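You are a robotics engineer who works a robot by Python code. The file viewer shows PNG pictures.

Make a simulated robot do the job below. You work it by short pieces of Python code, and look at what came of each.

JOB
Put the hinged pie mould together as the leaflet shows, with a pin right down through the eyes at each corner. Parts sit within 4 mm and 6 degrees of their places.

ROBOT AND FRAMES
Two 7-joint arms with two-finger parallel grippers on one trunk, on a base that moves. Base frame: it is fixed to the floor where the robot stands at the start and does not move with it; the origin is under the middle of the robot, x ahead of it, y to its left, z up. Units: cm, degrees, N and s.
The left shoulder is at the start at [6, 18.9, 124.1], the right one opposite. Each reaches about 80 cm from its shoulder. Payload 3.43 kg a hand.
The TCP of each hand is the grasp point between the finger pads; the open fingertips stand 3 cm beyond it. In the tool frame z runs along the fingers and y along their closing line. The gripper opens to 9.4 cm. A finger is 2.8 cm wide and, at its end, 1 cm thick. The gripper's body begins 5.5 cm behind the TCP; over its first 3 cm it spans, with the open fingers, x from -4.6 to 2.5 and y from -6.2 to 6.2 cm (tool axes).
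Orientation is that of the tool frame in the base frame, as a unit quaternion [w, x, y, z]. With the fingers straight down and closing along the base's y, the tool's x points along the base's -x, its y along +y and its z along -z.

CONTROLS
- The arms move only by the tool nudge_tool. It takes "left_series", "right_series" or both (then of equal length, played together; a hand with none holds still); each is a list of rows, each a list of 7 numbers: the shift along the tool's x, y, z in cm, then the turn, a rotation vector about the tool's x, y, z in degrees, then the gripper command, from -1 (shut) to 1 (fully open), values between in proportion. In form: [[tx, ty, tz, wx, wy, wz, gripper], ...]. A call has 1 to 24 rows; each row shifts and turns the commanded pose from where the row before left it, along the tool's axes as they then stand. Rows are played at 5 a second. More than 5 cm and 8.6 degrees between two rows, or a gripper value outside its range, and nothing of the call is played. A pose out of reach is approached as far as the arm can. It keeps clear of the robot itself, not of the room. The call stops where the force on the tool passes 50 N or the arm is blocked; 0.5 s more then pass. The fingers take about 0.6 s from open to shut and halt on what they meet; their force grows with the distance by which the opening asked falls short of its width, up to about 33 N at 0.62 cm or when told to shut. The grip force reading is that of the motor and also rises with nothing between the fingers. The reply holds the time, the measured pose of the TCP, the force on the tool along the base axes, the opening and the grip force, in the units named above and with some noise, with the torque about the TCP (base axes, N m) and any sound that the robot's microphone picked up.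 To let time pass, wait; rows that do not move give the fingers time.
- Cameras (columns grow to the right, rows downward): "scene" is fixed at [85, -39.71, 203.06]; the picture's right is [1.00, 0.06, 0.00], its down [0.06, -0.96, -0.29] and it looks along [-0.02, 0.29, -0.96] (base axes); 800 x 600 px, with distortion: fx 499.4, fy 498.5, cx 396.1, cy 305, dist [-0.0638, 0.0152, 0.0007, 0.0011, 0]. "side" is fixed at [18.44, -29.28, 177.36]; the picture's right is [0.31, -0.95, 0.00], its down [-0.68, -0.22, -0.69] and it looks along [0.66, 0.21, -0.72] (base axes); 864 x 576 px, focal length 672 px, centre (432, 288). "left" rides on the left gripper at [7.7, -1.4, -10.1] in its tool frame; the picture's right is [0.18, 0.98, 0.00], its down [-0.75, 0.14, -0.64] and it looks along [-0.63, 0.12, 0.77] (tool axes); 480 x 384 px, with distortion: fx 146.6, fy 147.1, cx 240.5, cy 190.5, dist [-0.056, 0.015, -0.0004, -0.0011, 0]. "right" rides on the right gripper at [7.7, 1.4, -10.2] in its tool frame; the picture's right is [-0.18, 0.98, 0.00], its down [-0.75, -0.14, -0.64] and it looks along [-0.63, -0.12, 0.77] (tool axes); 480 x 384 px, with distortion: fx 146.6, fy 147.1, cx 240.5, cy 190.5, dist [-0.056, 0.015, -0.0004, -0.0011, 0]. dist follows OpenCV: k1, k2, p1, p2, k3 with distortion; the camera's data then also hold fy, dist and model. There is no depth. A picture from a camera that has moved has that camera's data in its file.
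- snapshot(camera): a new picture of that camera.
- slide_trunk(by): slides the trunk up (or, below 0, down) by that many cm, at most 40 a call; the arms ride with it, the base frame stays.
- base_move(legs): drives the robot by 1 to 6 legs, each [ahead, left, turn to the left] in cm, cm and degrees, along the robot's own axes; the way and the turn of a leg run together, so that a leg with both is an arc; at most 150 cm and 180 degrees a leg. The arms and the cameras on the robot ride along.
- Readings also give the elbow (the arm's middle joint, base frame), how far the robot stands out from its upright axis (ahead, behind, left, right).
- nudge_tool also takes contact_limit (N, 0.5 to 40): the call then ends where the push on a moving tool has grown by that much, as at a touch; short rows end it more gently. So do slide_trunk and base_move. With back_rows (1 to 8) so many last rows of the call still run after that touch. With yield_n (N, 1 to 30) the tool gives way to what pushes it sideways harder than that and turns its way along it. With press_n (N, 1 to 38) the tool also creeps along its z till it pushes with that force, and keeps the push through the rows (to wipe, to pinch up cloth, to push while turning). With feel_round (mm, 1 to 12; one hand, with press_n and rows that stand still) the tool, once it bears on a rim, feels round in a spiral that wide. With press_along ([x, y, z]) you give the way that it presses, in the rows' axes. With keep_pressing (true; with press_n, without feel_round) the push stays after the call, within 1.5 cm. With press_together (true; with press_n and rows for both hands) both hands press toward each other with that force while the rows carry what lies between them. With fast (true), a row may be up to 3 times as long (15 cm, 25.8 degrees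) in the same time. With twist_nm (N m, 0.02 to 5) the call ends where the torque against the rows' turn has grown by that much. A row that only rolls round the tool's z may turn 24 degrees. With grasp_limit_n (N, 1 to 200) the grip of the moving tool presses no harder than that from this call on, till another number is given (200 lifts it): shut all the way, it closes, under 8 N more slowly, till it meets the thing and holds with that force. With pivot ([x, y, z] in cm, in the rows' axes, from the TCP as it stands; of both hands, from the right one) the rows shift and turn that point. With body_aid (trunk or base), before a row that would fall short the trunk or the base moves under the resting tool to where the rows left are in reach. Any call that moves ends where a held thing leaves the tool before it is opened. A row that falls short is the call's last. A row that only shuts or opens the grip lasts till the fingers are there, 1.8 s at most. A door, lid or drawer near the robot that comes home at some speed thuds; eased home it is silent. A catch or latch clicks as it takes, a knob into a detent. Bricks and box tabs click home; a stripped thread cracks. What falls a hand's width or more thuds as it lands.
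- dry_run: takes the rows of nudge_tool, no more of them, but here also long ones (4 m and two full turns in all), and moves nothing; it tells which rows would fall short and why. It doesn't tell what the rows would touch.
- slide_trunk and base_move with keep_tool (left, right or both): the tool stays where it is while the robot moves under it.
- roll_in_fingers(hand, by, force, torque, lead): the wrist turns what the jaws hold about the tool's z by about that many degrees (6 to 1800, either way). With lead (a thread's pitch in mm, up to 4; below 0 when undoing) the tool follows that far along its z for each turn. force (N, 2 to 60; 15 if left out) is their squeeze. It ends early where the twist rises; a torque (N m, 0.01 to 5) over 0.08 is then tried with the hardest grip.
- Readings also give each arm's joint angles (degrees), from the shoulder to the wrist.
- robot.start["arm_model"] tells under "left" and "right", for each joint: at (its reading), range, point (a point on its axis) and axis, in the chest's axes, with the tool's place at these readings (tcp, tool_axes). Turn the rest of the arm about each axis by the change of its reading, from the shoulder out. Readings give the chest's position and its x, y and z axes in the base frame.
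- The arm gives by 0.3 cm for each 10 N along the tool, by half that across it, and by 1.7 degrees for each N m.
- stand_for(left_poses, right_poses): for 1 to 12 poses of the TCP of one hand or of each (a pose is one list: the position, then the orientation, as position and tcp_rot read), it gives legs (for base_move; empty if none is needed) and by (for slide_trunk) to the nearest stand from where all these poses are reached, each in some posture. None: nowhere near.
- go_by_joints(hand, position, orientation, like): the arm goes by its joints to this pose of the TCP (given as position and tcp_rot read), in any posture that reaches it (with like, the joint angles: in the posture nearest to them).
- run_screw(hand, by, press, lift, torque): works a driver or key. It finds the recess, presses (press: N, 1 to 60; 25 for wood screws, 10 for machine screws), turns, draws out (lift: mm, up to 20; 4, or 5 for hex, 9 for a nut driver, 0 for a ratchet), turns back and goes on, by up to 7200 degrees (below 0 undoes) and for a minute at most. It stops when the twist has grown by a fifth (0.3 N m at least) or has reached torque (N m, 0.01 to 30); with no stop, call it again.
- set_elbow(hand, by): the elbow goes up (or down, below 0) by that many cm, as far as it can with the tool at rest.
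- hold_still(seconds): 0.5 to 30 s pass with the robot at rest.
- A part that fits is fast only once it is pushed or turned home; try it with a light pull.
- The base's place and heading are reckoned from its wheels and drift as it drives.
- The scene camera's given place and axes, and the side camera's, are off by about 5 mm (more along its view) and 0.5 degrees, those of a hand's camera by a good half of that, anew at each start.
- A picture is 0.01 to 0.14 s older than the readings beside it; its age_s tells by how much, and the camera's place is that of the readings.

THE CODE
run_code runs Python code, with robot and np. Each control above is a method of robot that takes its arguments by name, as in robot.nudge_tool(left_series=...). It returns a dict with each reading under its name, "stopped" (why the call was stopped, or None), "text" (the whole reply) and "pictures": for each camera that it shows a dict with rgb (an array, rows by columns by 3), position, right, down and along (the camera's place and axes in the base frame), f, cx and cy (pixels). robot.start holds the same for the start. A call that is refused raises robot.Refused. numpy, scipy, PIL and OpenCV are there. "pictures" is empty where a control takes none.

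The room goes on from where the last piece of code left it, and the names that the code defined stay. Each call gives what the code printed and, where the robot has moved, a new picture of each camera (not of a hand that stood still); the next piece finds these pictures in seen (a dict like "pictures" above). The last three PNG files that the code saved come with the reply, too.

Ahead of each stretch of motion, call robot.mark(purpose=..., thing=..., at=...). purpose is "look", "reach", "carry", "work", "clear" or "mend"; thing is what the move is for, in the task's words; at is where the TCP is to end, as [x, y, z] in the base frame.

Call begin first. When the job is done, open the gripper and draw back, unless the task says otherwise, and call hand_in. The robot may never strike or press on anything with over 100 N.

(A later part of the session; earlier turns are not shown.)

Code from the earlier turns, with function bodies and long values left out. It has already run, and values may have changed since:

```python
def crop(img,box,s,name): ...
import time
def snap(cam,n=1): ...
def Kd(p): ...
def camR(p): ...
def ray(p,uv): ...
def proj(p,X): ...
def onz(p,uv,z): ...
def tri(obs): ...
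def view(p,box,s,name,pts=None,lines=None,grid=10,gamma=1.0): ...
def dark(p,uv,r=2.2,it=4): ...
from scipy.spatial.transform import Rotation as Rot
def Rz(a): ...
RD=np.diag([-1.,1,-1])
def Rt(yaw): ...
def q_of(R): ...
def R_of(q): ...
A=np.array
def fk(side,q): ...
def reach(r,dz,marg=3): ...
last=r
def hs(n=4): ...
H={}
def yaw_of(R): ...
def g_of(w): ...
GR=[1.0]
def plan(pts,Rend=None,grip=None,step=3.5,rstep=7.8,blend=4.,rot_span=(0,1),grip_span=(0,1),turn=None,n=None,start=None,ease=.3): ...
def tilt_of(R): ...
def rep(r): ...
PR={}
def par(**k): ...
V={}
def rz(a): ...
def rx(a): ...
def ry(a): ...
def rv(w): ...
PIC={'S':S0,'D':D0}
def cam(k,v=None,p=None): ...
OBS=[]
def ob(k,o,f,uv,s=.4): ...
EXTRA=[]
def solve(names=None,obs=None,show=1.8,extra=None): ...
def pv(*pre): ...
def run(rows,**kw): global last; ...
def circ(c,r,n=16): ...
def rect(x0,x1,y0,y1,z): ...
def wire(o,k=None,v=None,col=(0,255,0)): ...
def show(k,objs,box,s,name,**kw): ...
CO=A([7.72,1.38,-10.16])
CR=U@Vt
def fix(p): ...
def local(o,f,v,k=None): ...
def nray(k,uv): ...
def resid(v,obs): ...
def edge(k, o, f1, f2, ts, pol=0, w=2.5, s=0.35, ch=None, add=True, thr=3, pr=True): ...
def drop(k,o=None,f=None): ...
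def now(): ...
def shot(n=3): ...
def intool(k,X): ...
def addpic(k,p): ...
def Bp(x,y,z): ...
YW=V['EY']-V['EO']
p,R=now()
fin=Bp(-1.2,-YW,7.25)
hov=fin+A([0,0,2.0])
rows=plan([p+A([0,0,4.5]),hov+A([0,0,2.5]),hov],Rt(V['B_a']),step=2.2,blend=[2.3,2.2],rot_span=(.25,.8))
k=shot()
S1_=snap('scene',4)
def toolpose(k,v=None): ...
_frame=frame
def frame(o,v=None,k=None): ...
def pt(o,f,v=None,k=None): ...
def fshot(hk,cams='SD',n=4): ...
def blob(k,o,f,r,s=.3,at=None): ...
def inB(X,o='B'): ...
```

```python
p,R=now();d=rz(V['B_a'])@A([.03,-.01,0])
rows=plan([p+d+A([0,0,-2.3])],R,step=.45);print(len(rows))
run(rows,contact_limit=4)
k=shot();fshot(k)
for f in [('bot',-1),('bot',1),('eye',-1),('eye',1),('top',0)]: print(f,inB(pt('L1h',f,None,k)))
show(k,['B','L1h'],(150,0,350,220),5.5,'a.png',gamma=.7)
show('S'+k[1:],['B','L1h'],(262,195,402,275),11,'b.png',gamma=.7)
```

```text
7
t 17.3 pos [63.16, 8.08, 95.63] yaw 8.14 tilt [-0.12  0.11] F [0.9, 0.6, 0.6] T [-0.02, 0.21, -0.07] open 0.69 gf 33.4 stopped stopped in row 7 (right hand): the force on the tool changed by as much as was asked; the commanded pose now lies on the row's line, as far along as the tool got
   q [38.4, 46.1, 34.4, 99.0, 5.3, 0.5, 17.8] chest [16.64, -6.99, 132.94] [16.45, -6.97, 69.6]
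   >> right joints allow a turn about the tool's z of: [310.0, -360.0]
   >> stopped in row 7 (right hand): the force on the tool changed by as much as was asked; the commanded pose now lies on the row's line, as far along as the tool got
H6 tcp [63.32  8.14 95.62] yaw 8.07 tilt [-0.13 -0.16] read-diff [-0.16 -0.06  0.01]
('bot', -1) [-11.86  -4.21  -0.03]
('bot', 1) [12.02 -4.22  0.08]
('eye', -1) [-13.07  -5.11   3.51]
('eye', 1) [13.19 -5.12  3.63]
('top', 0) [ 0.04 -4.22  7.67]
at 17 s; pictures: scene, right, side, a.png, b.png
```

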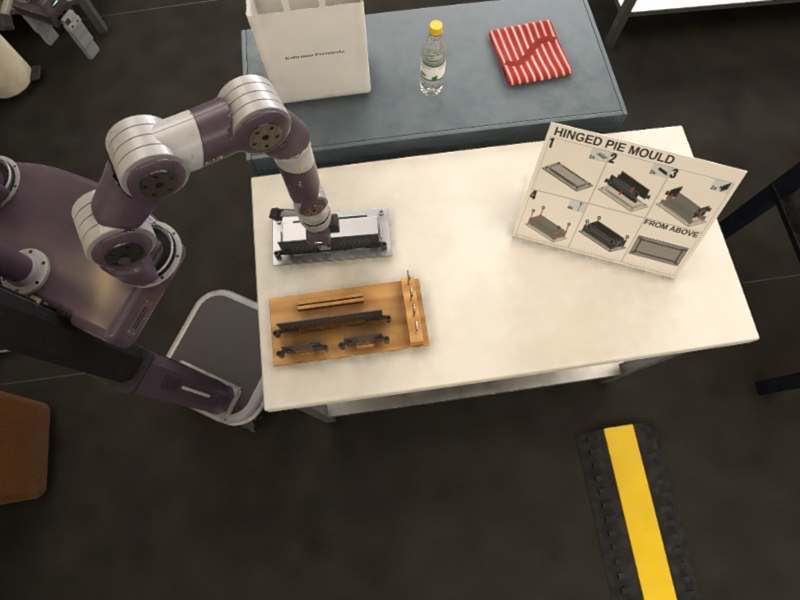

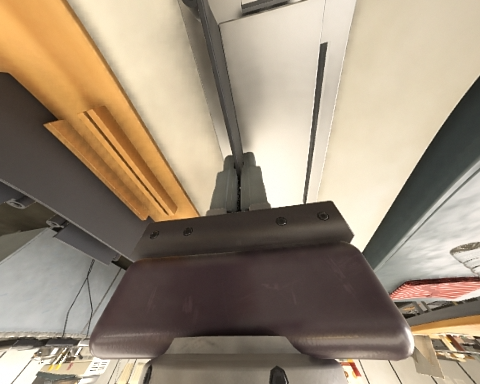

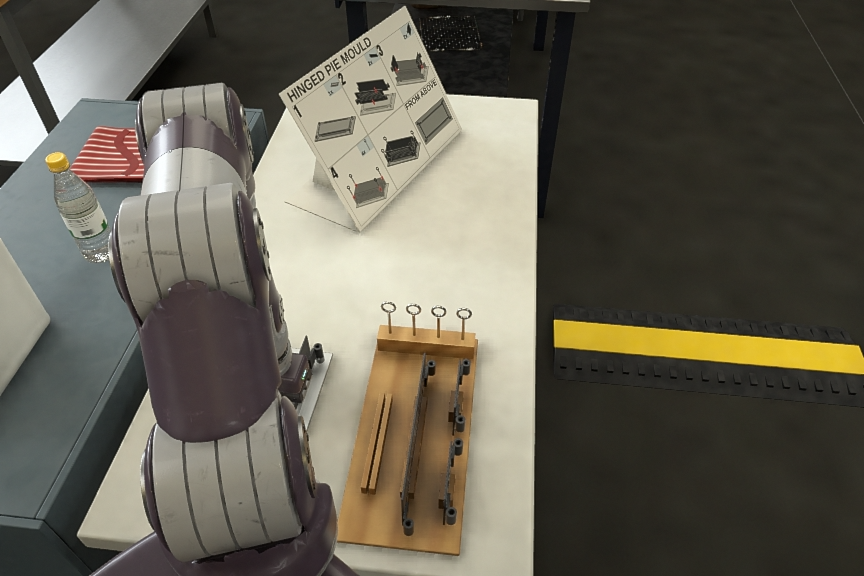

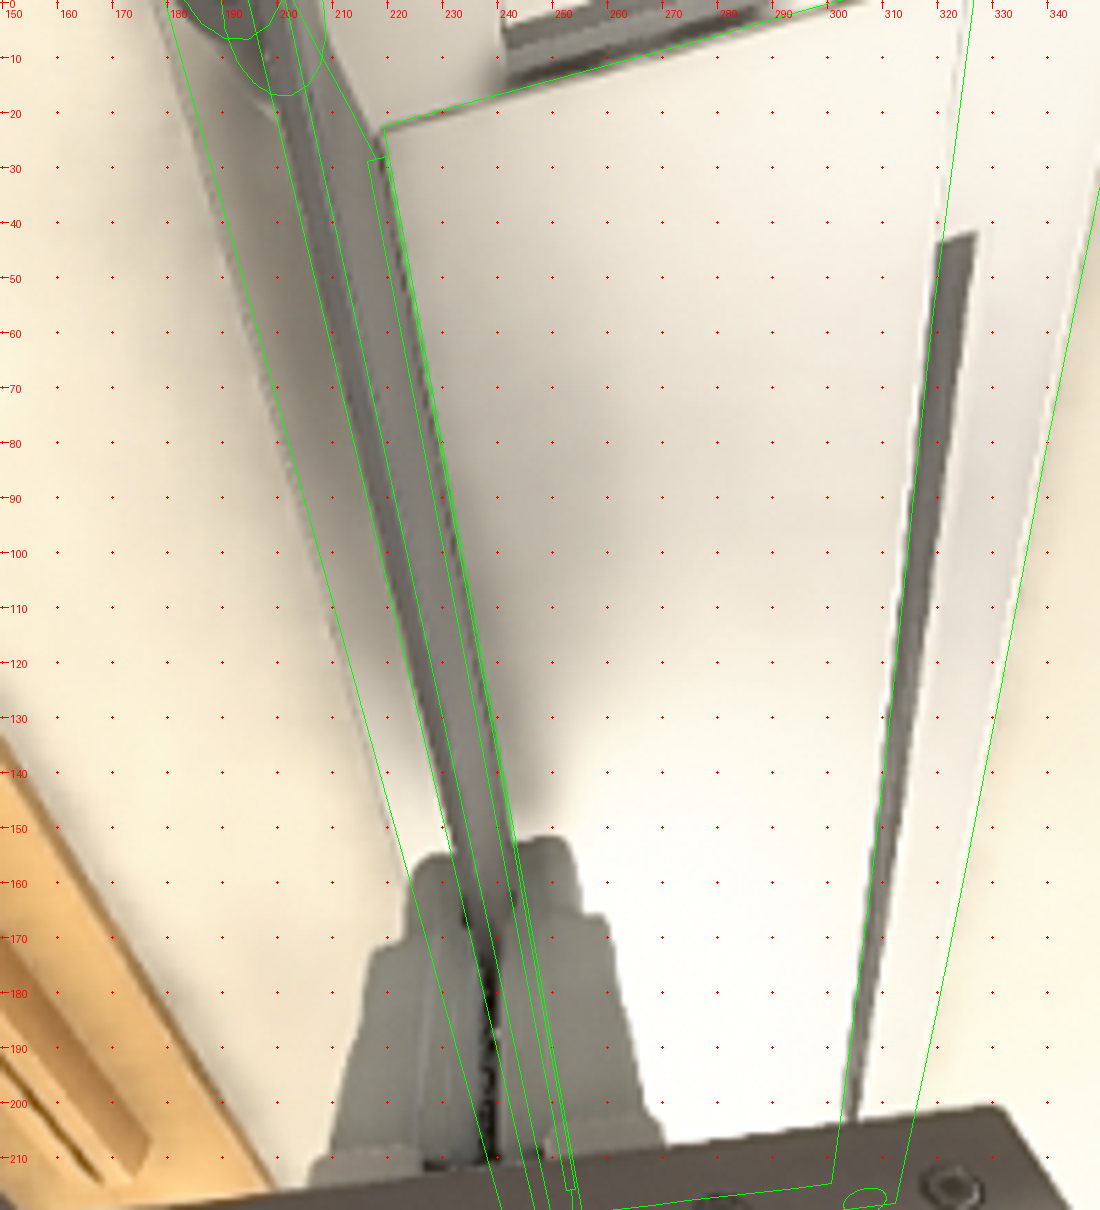

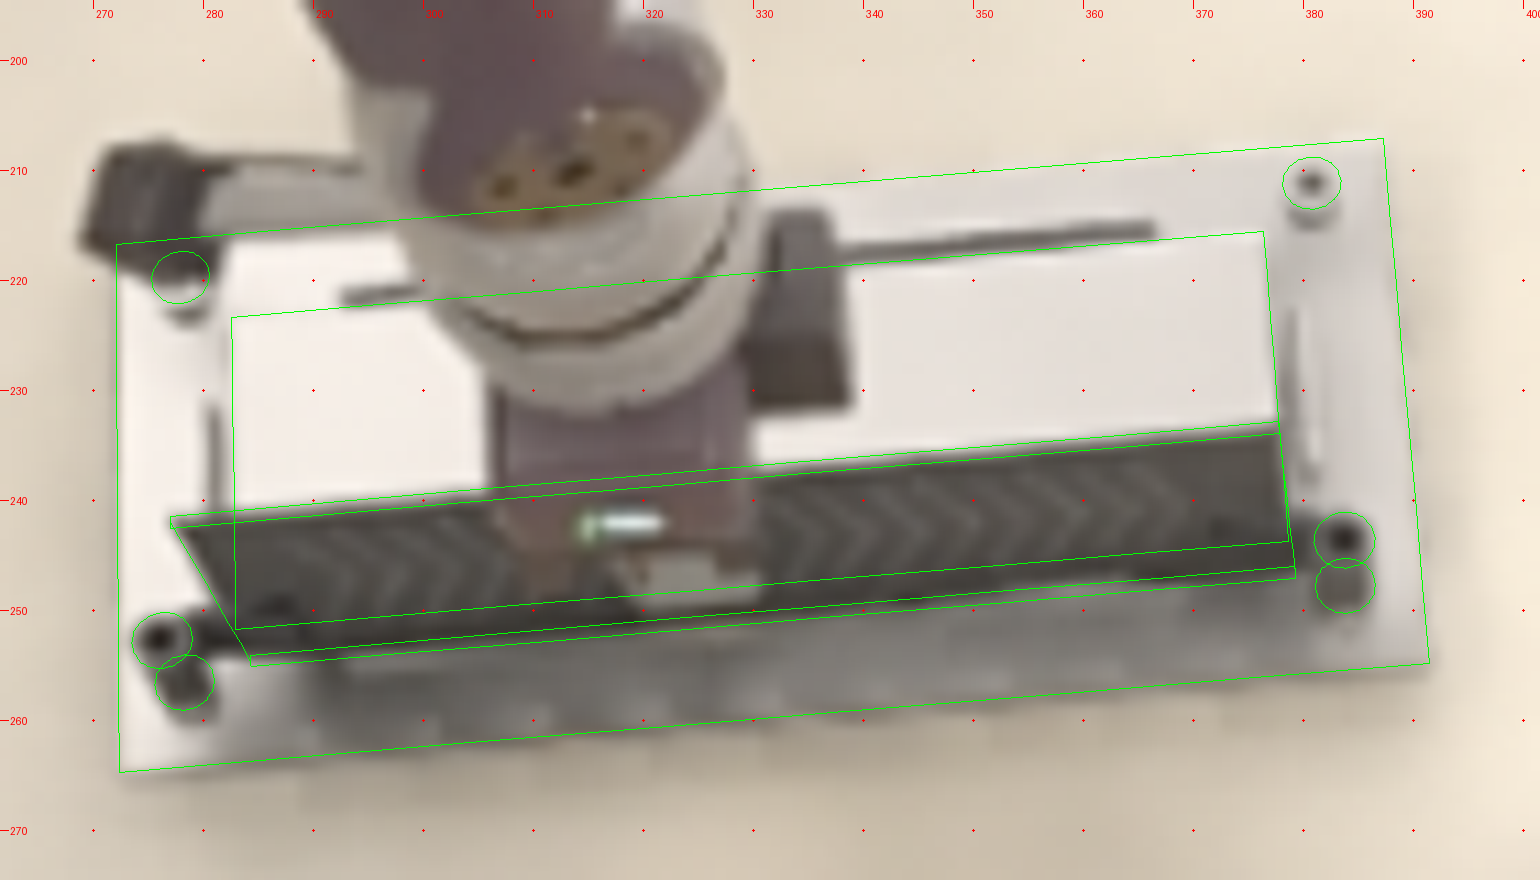

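```python
for f,a in [(('floor',-1,-1),(218.9,22.9)),(('sr',-1,-1,0,1),(240.6,4.9)),(('lr',-1,1,0,1),(327.5,41.2))]: ob('H6','B',f,a,.5)
edge('H6','L1h',('top',-1,-1),('top',1,-1),[.1,.2,.3],-1)
edge('H6','L1h',('top',-1,1),('bot',-1,1),[.6,.75],1)
edge('H6','B',('floor',-1,1),('floor',1,1),[.15,.3,.5,.7],-1)
edge('H6','B',('lr',-1,1,0,1),('lr',1,1,0,1),[.1,.3,.5,.8],1)
edge('H6','B',('sr',-1,-1,0,1),('sr',-1,1,0,1),[.08],-1)
edge('H5','B',('sr',-1,-1,0,1),('sr',-1,1,0,1),[.1,.3,.5,.7],-1)
blob('S6','L1h',('eye',-1),1.6);blob('S6','L1h',('eye',1),1.6);blob('D6','L1h',('eye',1),2.5)
EXTRA.append(lambda v:(pt('L1h',('bot',0),v,'H6')[2]-v['B_z']-.02)/.03)
solve(show=3);pv('B_','L1h','H6','Hc','E','F','G','W')
for f in [('bot',-1),('bot',1),('eye',-1),('eye',1),('top',0)]: print(f,inB(pt('L1h',f,None,'H6')))
```

```text
H6 L1h ('top', -1, -1) ('top', 1, -1) [0.6, 0.5, 0.4]
H6 L1h ('top', -1, 1) ('bot', -1, 1) [-0.3, -0.3]
H6 B ('floor', -1, 1) ('floor', 1, 1) [-0.9, -0.4, -0.5, -0.4]
H6 B ('lr', -1, 1, 0, 1) ('lr', 1, 1, 0, 1) [-0.9, -0.8, -0.6, -0.7]
H6 B ('sr', -1, -1, 0, 1) ('sr', -1, 1, 0, 1) []
H5 B ('sr', -1, -1, 0, 1) ('sr', -1, 1, 0, 1) [-0.2, -0.2, -0.4, -0.2]
S6 L1h ('eye', -1) [276.04 252.62] [-0.2 -0.1]
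S6 L1h ('eye', 1) [383.68 243.55] [-0.05 -0.05]
D6 L1h ('eye', 1) [316.97 345.96] [-0.33  0.31]
rms 0.5941456788728606
   ('H3', 'L2', ('line', ('top', -1, -1), ('top', 1, -1))) [1.5 0. ]
   ('H3', 'S1', ('line', ('top', -1, -1), ('top', 1, -1))) [1.38 0.  ]
B_x=63.85(0.06)  B_y=12.40(0.05)  B_a=7.96(0.14)  B_z=88.36(0.08)  EX=13.13(0.03)  EY=5.09(0.02)  FX=11.94(0.03)  FY=3.92(0.01)  WL=11.94(0.03)  WH=7.64(0.04)  EO=0.90(0.02)  WT=0.14(0.00)  Hc0=-0.02(0.04)  Hc1=0.14(0.07)  Hc2=-0.05(0.08)  Hc3=-0.23(0.08)  Hc4=0.08(0.11)  Hc5=-0.27(0.12)  GW=0.57(0.01)  L1h_x=1.20(0.05)  L1h_y=-0.03(0.03)  L1h_z=-7.24(0.07)  L1h_a=-0.15(0.16)  L1h_l=0.14(0.19)  L1h_p=-0.39(0.25)  H6n0=0.03(0.04)  H6n1=-0.02(0.04)  H6n2=-0.02(0.04)  H6n3=0.03(0.09)  H6n4=0.03(0.08)  H6n5=0.03(0.08)
('bot', -1) [-11.89  -4.14  -0.03]
('bot', 1) [11.99 -4.16  0.06]
('eye', -1) [-13.09  -5.05   3.5 ]
('eye', 1) [13.16 -5.06  3.6 ]
('top', 0) [ 0.02 -4.16  7.65]
at 17 s; pictures: none, as the robot has not moved
```

```python
p,R=now()
robot.mark(purpose='clear',thing='first long wall',at=[float(x) for x in p+A([0,0,6])])
run([[0,0,0,0,0,0,g_of(1.4)],[0,0,-.3,0,0,0,g_of(3.2)]])
k=shot();fshot(k)
t=Bp(0,-4.2,0);par(L1p_x=(t[0],.5),L1p_y=(t[1],.1),L1p_a=(V['B_a'],.5),L1p_l=(0,5))
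show(k,['B','L1p'],(150,0,350,220),5.5,'a.png',gamma=.7)
show('D'+k[1:],['B','L1p'],(285,315,345,385),12,'b.png',gamma=.7)
```

```text
t 19.1 pos [63.11, 8.21, 95.84] yaw 8.02 tilt [-0.01  0.11] F [0.7, 0.9, 1.2] T [0.02, -0.01, 0.02] open 3.21 gf 0.1 stopped None
   q [38.4, 45.1, 35.2, 99.2, 4.9, 0.3, 18.2] chest [16.66, -6.97, 132.95] [16.45, -6.97, 69.6]
   >> right joints allow a turn about the tool's z of: [310.0, -360.0]
H7 tcp [63.11  8.05 95.85] yaw 8.00 tilt [ 0.15 -0.08] read-diff [-0.    0.16 -0.01]
at 19 s; pictures: scene, right, side, a.png, b.png
```

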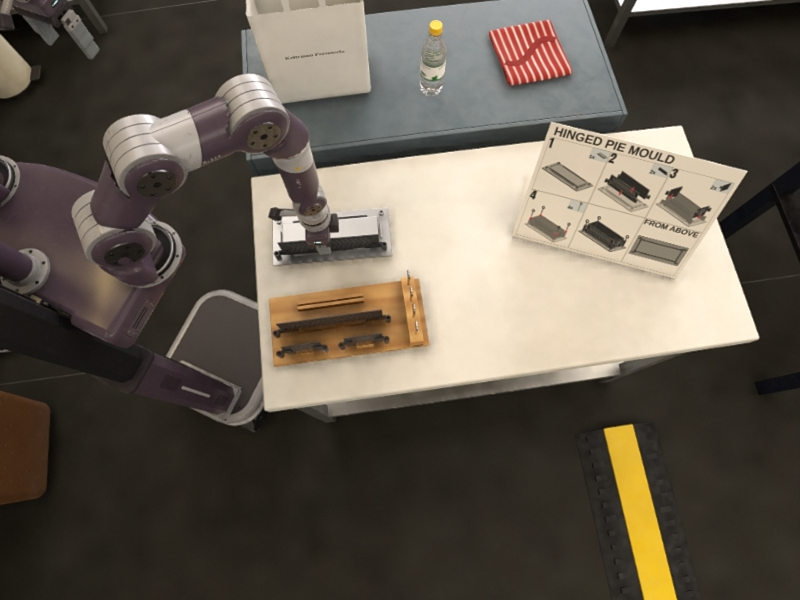

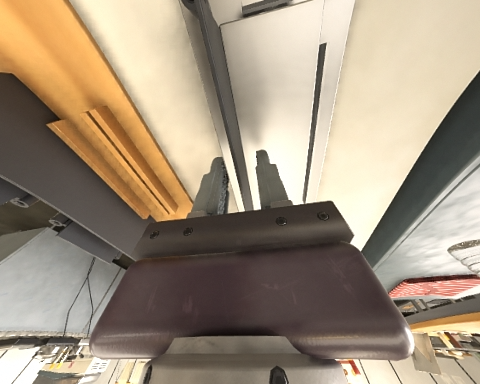

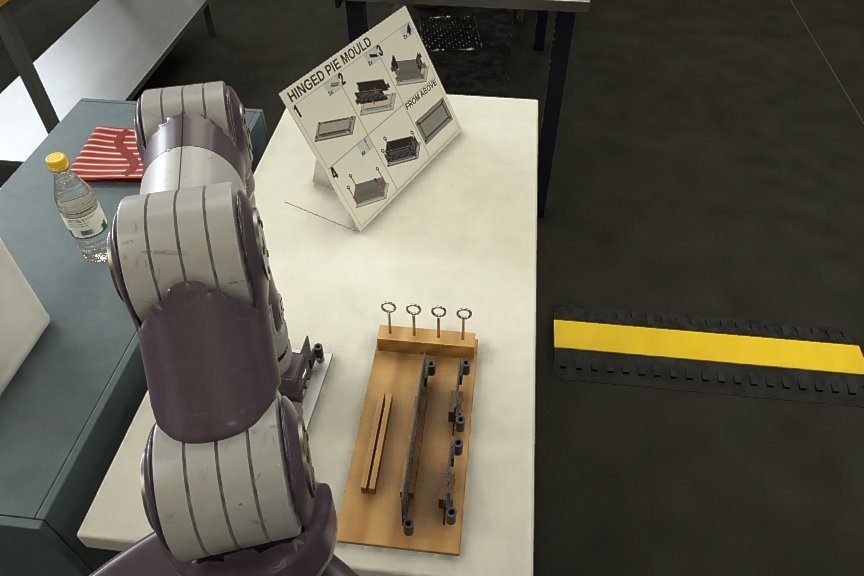

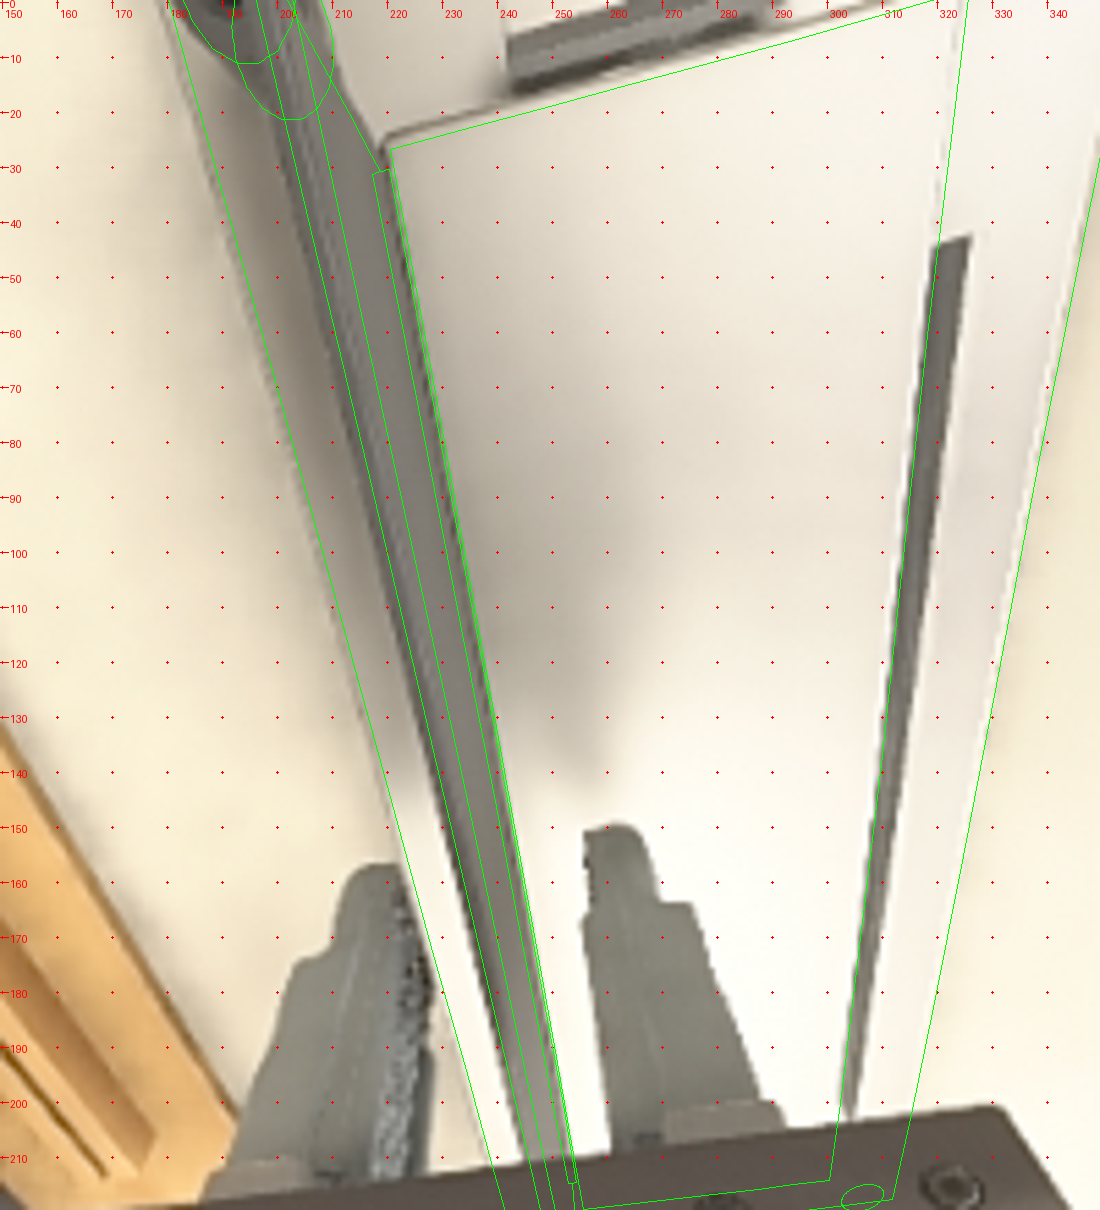

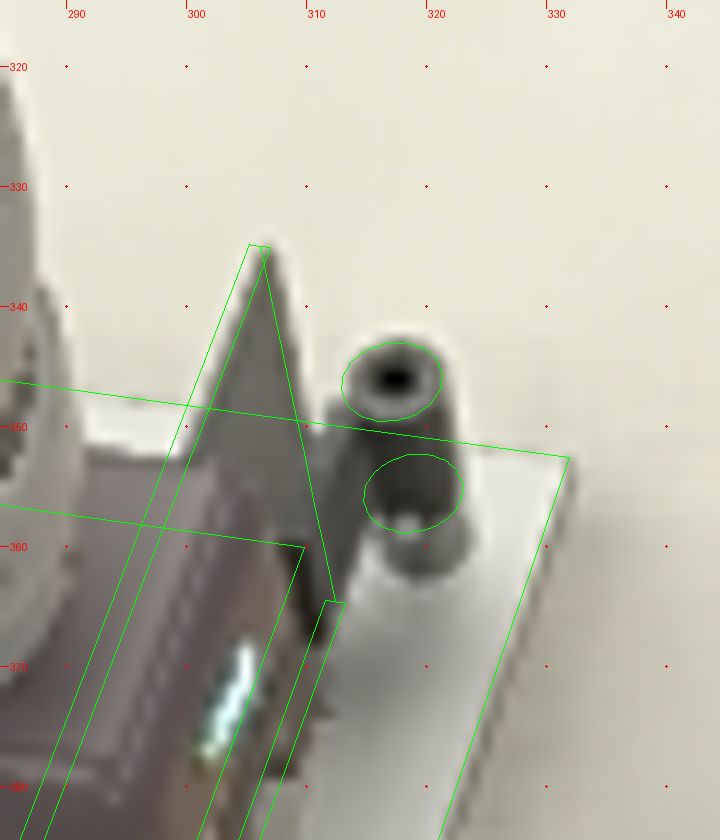

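```python
for f,a in [(('floor',-1,-1),(219.4,24.3)),(('sr',-1,-1,0,1),(241.3,6.7)),(('lr',-1,1,0,1),(326.7,42))]: ob('H7','B',f,a,.5)
solve([n for n in PR if n.startswith('H7')],[o for o in OBS if o[0]=='H7'],extra=[])
edge('H7','B',('floor',-1,1),('floor',1,1),[.15,.3,.5,.7],-1)
edge('H7','B',('lr',-1,1,0,1),('lr',1,1,0,1),[.1,.3,.5,.8],1)
edge('H7','L1p',('top',-1,-1),('top',1,-1),[.1,.2,.3,.5],-1)
blob('S7','L1p',('eye',-1),1.6);blob('S7','L1p',('eye',1),1.6);blob('D7','L1p',('eye',1),2.5)
WR=[0.]
def setpose(p):
    if 'tcp_cam' not in p: p['tcp_cam']=p['tcp'];p['R_cam']=p['R']
    w=WR[0];p['tcp']=w*p['tcp_read']+(1-w)*p['tcp_cam']
    p['R']=p['R_cam']@Rot.from_rotvec(w*Rot.from_matrix(p['R_cam'].T@p['R_read']).as_rotvec()).as_matrix()
    p['position']=p['tcp']+p['R']@CO;p['right'],p['down'],p['along']=CR@p['R'].T
t0=time.time()
for w in (0,1,.5):
    WR[0]=w
    for p in H.values(): setpose(p)
    solve(show=9)
    E=A([[V['H%dn%d'%(k,i)] for i in range(6)] for k in H]);print(w,(E**2).mean(0)**.5*10);pv('B_','Hc')
print(time.time()-t0)
```

```text
rms 0.6457290504560828
H7 B ('floor', -1, 1) ('floor', 1, 1) [-0.2, -0.2, -0.2, -0.0]
H7 B ('lr', -1, 1, 0, 1) ('lr', 1, 1, 0, 1) [-0.3, -0.4, -0.3, -0.3]
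H7 L1p ('top', -1, -1) ('top', 1, -1) [-1.2, -1.3, -1.1, -0.9]
S7 L1p ('eye', -1) [276.04 252.89] [0.08 0.18]
S7 L1p ('eye', 1) [383.82 243.72] [0.33 0.  ]
D7 L1p ('eye', 1) [317.39 346.06] [ 0.23 -0.27]
rms 0.5824507144882272
0 [0.39 0.24 0.34 0.34 0.59 0.31]
B_x=63.82(0.06)  B_y=12.39(0.04)  B_a=7.98(0.13)  B_z=88.36(0.08)  Hc0=-0.03(0.04)  Hc1=0.13(0.07)  Hc2=-0.05(0.08)  Hc3=-0.22(0.08)  Hc4=0.11(0.11)  Hc5=-0.29(0.12)
rms 0.5798378188648717
1 [0.46 0.19 0.36 0.44 0.54 0.51]
B_x=63.74(0.06)  B_y=12.41(0.04)  B_a=8.08(0.14)  B_z=88.38(0.08)  Hc0=-0.04(0.04)  Hc1=0.15(0.07)  Hc2=-0.03(0.08)  Hc3=-0.20(0.08)  Hc4=0.19(0.11)  Hc5=-0.29(0.12)
rms 0.579443751803015
0.5 [0.16 0.13 0.29 0.26 0.5  0.34]
B_x=63.78(0.06)  B_y=12.40(0.04)  B_a=8.03(0.13)  B_z=88.37(0.08)  Hc0=-0.04(0.04)  Hc1=0.14(0.07)  Hc2=-0.04(0.08)  Hc3=-0.21(0.08)  Hc4=0.15(0.11)  Hc5=-0.29(0.12)
10.632981300354004
at 19 s; pictures: none, as the robot has not moved
```

```python
def now():
    p=dict(robot.snapshot(camera='right')['pictures']['right']);p['tcp']=A(last['right_position'],float);p['R']=R_of(last['right_tcp_rot']);fix(p);setpose(p)
    return p['tcp'],p['R']
cur=now
def shot(n=3):
    k=max(H)+1;H[k]=fix(hs(n));setpose(H[k]);addpic('H%d'%k,H[k]);p=H[k]
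    print('H%d'%k,'tcp',p['tcp'],'yaw %.2f'%yaw_of(p['R']),'tilt',tilt_of(p['R']),'read-cam',p['tcp_read']-p['tcp_cam']);return 'H%d'%k
pv('L1p');print(inB(pt('L1p',('eye',1))),inB(pt('L1p',('eye',-1))))
p,R=now();t,_=frame('L2');g2=t+rz(V['L2_a'])@A([-1.2,0,V['WH']-.35]);print(g2)
robot.mark(purpose='reach',thing='second long wall',at=[float(x) for x in g2])
rows=plan([p+A([0,0,6.5]),g2+A([0,0,6.5]),g2],Rt(V['L2_a']),step=2.8,blend=3.2,rot_span=(.2,.8));print(len(rows))
run(rows);k=shot()
show(k,['B','K','L1p','L2','S1','S2'],(0,0,480,240),3.5,'a.png',grid=20,gamma=.7)
view(PIC[k],(60,0,290,130),7,'b.png',gamma=.55)
for f in [('top',-1),('top',0),('top',1),('bot',0)]: print(f,intool(k,pt('L2',f)))
```

```text
L1p_x=64.42(0.07)  L1p_y=8.24(0.08)  L1p_a=8.04(0.19)  L1p_l=0.46(0.69)
[13.16 -5.13  3.53] [-13.06  -5.13   3.53]
[ 65.44 -11.19  95.81]
13
t 22.1 pos [65.43, -11.3, 95.9] yaw 11.14 tilt [0. 0.] F [-0.3, 0.3, 0.2] T [0.01, -0.04, 0.0] open 3.21 gf 0.1 stopped None
   q [75.9, 35.2, 51.4, 92.3, 6.4, 1.1, -23.9] chest [16.78, -7.23, 132.98] [16.45, -6.97, 69.6]
   >> right joints allow a turn about the tool's z of: [350.0, -310.0]
H8 tcp [ 65.49 -11.29  95.88] yaw 11.14 tilt [ 0.03 -0.03] read-cam [-0.11 -0.02  0.03]
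('top', -1) [-10.75   0.03   0.28]
('top', 0) [1.18 0.04 0.28]
('top', 1) [13.1   0.04  0.27]
('bot', 0) [ 1.17  0.11 -7.35]
at 22 s; pictures: scene, right, side, a.png, b.png
```

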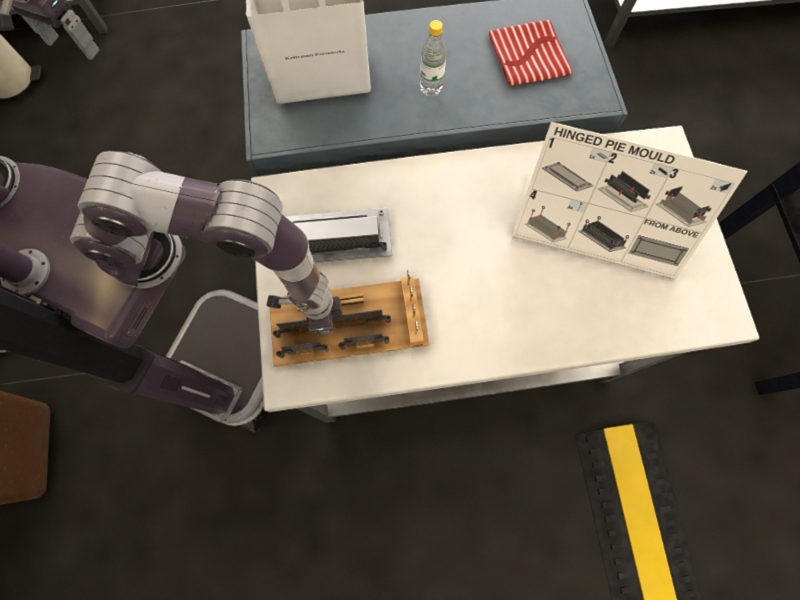

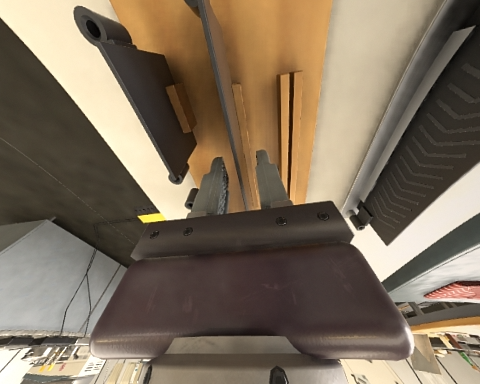

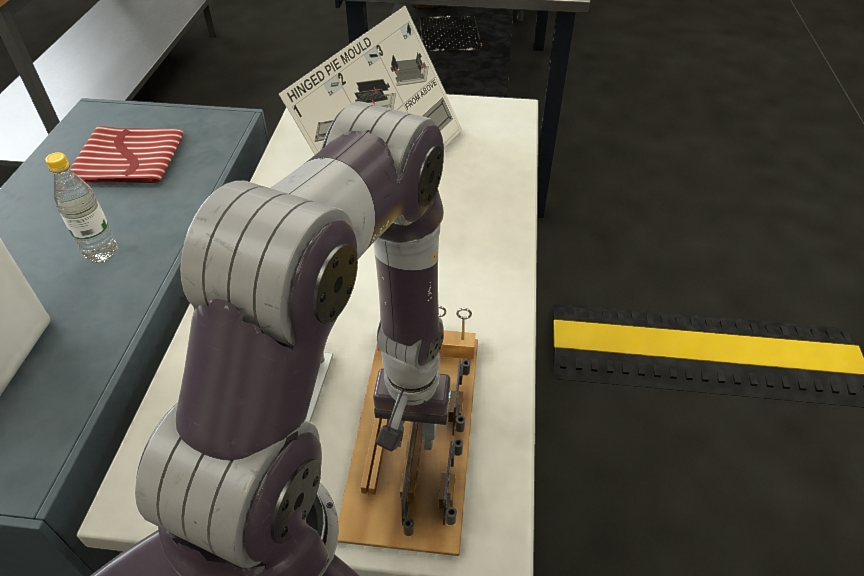

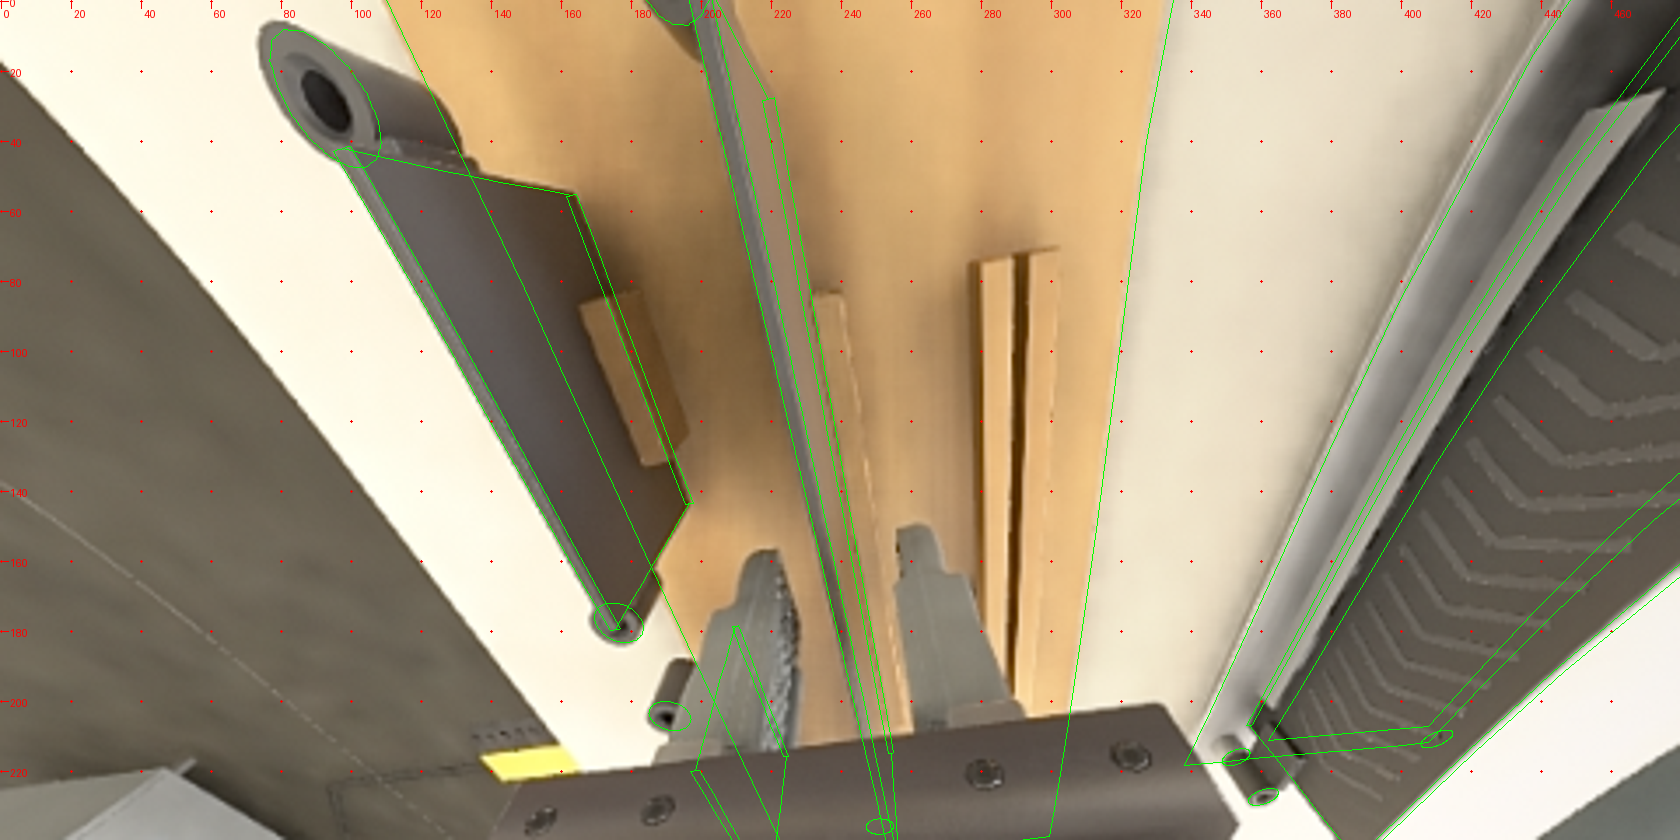

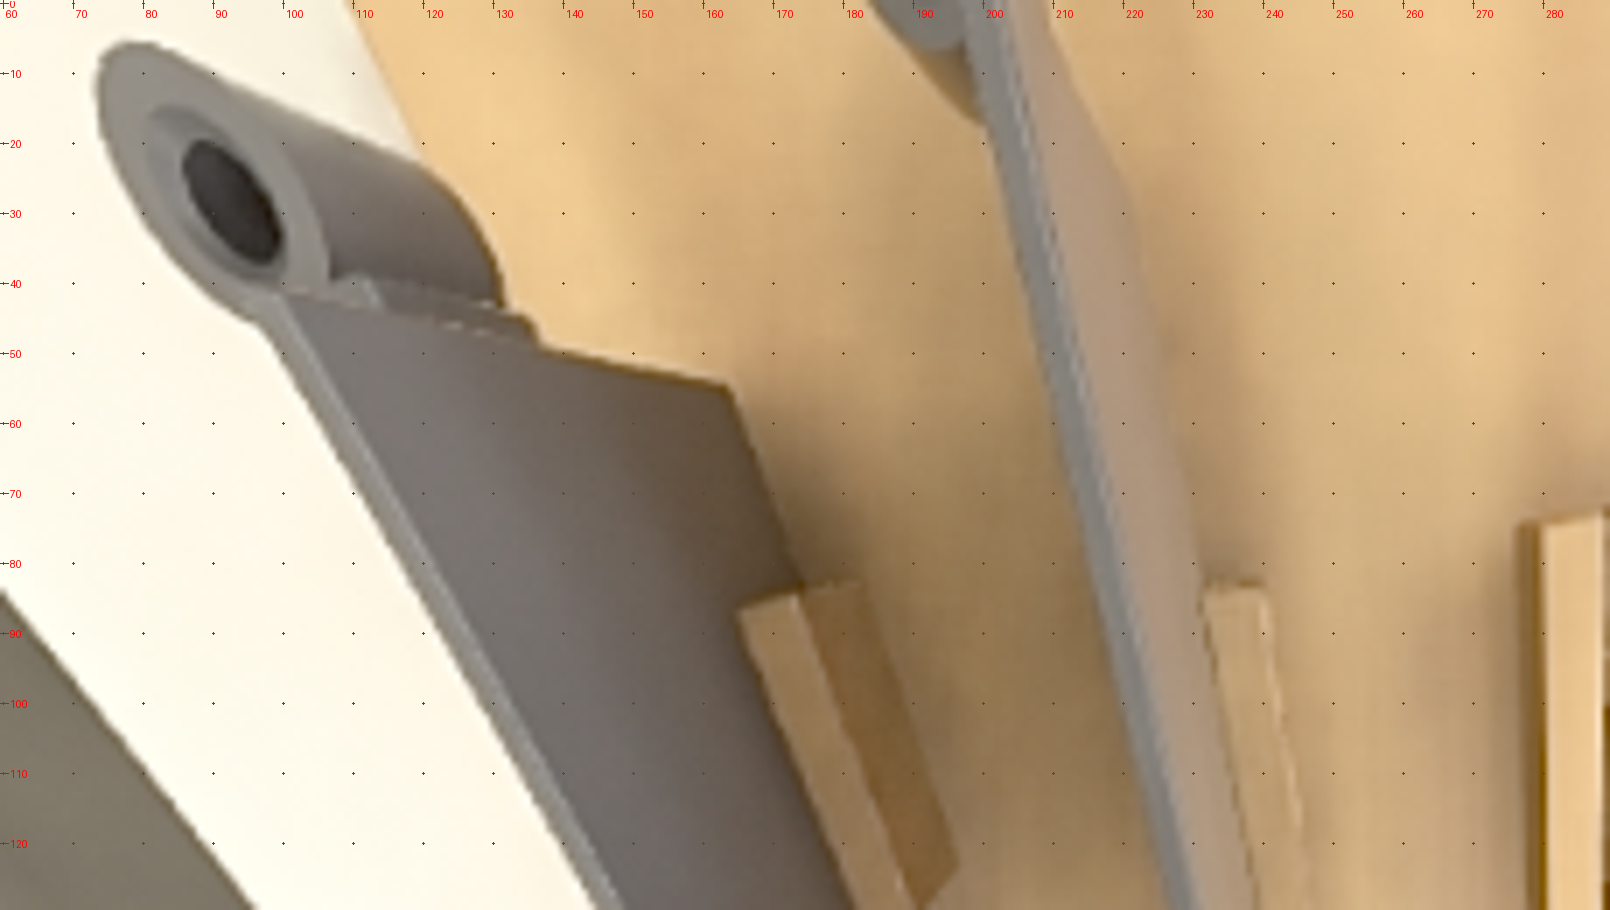

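```python
for o,f,a,s in [('S1',('eye',-1),(92.8,28.4),.5),('S1',('bot',-1,1),(163.9,54.4),.4),('L2',('bot',-1,1),(220.6,27),1.)]: ob('H8',o,f,a,s)
edge('H8','L2',('top',-1,-1),('top',1,-1),[.1,.2,.3,.4,.5],-1,ch=(1,0,0))
edge('H8','L2',('top',-1,1),('bot',-1,1),[.6,.75,.9],1,ch=(1,0,-1),thr=1)
edge('H8','S1',('top',-1,-1),('top',1,-1),[.1,.3,.5,.7,.85],-1)
blob('H8','S2',('eye',-1),2.2);blob('H8','L1p',('eye',1),1.5,s=.5)
edge('H8','L1p',('top',-1,1),('top',1,1),[.6,.75,.9],1)
ob('H8','B',('lr',-1,-1,1,0),(453.5,31.5),.8)
solve(show=3)
def intool(k,X): t,R=toolpose(k);return (R@RD).T@(X-t)
b=intool('H8',pt('L2',('bot',0)));m=intool('H8',pt('L2',('top',0)))*.8+b*.2;print(b,m)
def torows(poses,start=None,g=None):
    pp,Rp=start if start is not None else now();rows=[]
    for i,(p,R) in enumerate(poses):
        gg=GR[0] if g is None else (g[i] if np.ndim(g) else g)
        rows.append([float(x) for x in np.r_[Rp.T@(p-pp),Rot.from_matrix(Rp.T@R).as_rotvec(degrees=True),gg]]);pp,Rp=p,R
    return rows
def ss(t,a,b): u=np.clip((t-a)/(b-a),0,1);return u*u*(3-2*u)
def trap(t,a,b,r):
    x=np.linspace(a,b,400);v=np.minimum(1,np.minimum(x-a,b-x)/r);c=np.cumsum(v);return np.interp(t,x,c/c[-1])
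def swing(p0,y0,hov,y1):
    P_=[]
    for i in range(1,25):
        xy=p0[:2]+(hov[:2]-p0[:2])*trap(i,0,19,4);z=p0[2]+1.0*ss(i,0,3)+(hov[2]-p0[2]-1.0)*trap(i,18.5,24,1.8)
        P_.append((np.r_[xy,z],Rt(y0+(y1-y0)*trap(i,0,23.2,2.0))))
    return P_
p,R=now();fin=Bp(1.18,4.2,7.35);hov=fin+A([0,0,2.1])
PP=swing(p+A([0,0,9.3]),11.1,hov,V['B_a']+180)
for q,Rq in PP[16:]: print(inB(q+Rq@RD@A([15.2,0,-7.35])),inB(q+Rq@RD@A([-12.8,0,-7.35])))
r1=plan([p+A([0,0,9.3])],R,step=2.6);r2=torows(PP,(p+A([0,0,9.3]),R));print(np.abs(A(r2)).max(0))
print(robot.dry_run(right_series=torows([(p+A([0,0,9.3]),R)]+PP[1::2]))['text'])
```

```text
H8 L2 ('top', -1, -1) ('top', 1, -1) [-1.0, 1.4, -0.6, -0.5, -0.9]
H8 L2 ('top', -1, 1) ('bot', -1, 1) [0.1, 0.3, 0.3]
H8 S1 ('top', -1, -1) ('top', 1, -1) [-0.3, -0.4, -0.5, -0.5, -0.6]
H8 S2 ('eye', -1) [190.25 204.71] [-0.7  0.5]
H8 L1p ('eye', 1) [360.57 227.42] [0.13 0.18]
H8 L1p ('top', -1, 1) ('top', 1, 1) [-1.8, -1.4, -1.0]
rms 0.620228946394793
   ('H3', 'L2', ('line', ('top', -1, -1), ('top', 1, -1))) [1.53 0.  ]
   ('H3', 'S1', ('line', ('top', -1, -1), ('top', 1, -1))) [1.5 0. ]
   ('H8', 'L2', ('line', ('top', -1, -1), ('top', 1, -1))) [-1.91  0.  ]
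[ 1.15  0.1  -7.29] [ 1.15  0.01 -1.24]
[-10.    13.69  10.48] [10.43 -5.46 10.48]
[-11.32  12.65  10.48] [11.67 -3.33 10.48]
[-12.43  10.97  10.32] [12.64 -1.5  10.32]
[-13.27   8.93   9.05] [13.35  0.22  9.05]
[-13.8    6.78   6.84] [13.79  2.03  6.84]
[-14.     4.96   4.58] [13.96  3.56  4.58]
[-14.02   4.22   2.72] [13.98  4.19  2.72]
[-14.02   4.2    2.1 ] [13.98  4.2   2.1 ]
[1.87 1.55 2.26 0.04 0.02 8.34 0.32]
every row is in reach
at 22 s; pictures: scene, side
```

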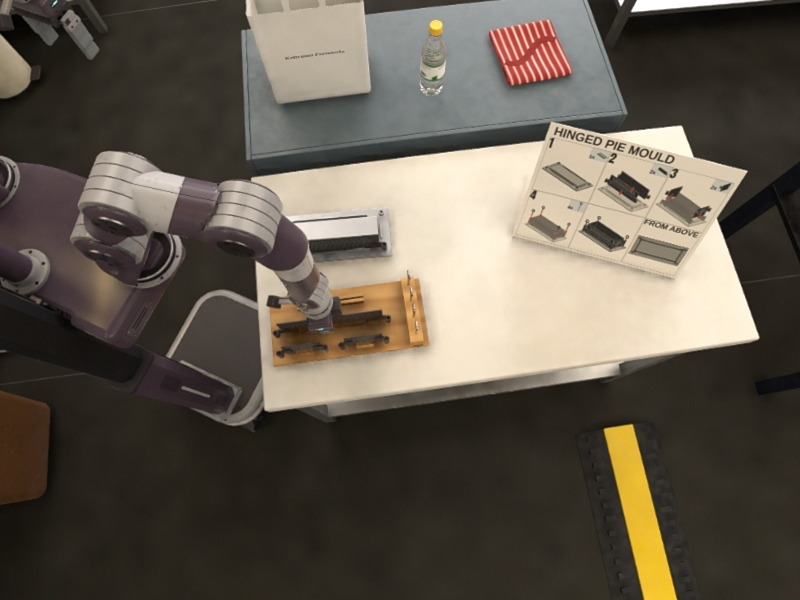

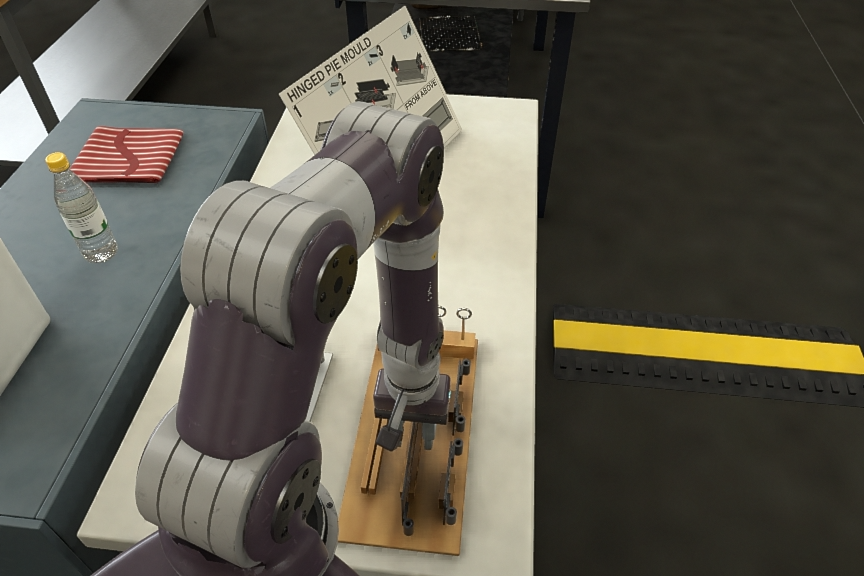

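```python
OBS[:]=[o for o,e in zip(OBS,resid(V,OBS)) if np.abs(e).max()/o[4]<3.5]
run([[0,0,0,0,0,0,g_of(1.6)],[0,0,0,0,0,0,-1]])
assert last['right_grip_force']>20 and .3<last['right_opening']<1
robot.mark(purpose='carry',thing='second long wall',at=[float(x) for x in fin])
p,R=now();run(plan([p+A([0,0,9.3])],R,step=2.6,start=(p,R)))
assert not last['stopped']
p,R=now();run(torows(swing(p,yaw_of(R),hov+A([0,0,.2]),V['B_a']+180),(p,R)))
k=shot();fshot(k)
par(L2h_x=(1.15,.06),L2h_y=(-.02,.07),L2h_z=(-7.29,.07),L2h_a=(-.1,.3),L2h_l=(0.1,.4),L2h_p=(0,.4))
show(k,['B','L2h','L1p'],(100,0,480,230),4.4,'a.png',gamma=.7)
view(PIC[k],(160,0,340,120),9,'b.png',gamma=.6)
show('S'+k[1:],['B','L2h','L1p'],(262,180,402,275),10,'c.png',gamma=.7)
```

```text
t 23.0 pos [65.41, -11.28, 95.9] yaw 11.14 tilt [-0.11 -0.01] F [0.6, 0.9, -0.1] T [0.0, -0.06, -0.03] open 0.73 gf 32.8 stopped None
   q [75.9, 35.0, 51.6, 92.3, 6.5, 1.1, -23.9] chest [16.81, -7.21, 132.98] [16.45, -6.97, 69.6]
   >> right_mean force: [0.0, 0.13, 0.28]
   >> right joints allow a turn about the tool's z of: [350.0, -310.0]
t 24.5 pos [65.49, -11.37, 105.2] yaw 11.14 tilt [-0.14  0.22] F [0.0, -0.4, -1.9] T [0.01, 0.02, -0.02] open 0.73 gf 33.0 stopped None
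   q [76.1, 25.4, 35.8, 111.6, 0.8, 7.3, -18.3] chest [16.69, -7.09, 133.11] [16.45, -6.97, 69.6]
   >> right joints allow a turn about the tool's z of: [240.0, -150.0]
t 29.7 pos [64.19, 16.79, 98.13] yaw -172.09 tilt [0.33 0.14] F [-0.4, -0.3, -1.3] T [0.02, -0.05, 0.0] open 0.73 gf 32.6 stopped None
   q [27.7, 45.8, 31.8, 89.4, -0.8, 12.7, -145.2] chest [16.7, -6.96, 133.11] [16.45, -6.97, 69.6]
   >> right joints allow a turn about the tool's z of: [310.0, -20.0]
H9 tcp [64.23 16.75 98.12] yaw -172.08 tilt [0.27 0.14] read-cam [-0.08  0.08  0.02]
at 30 s; pictures: scene, right, side, a.png, b.png, c.png
```

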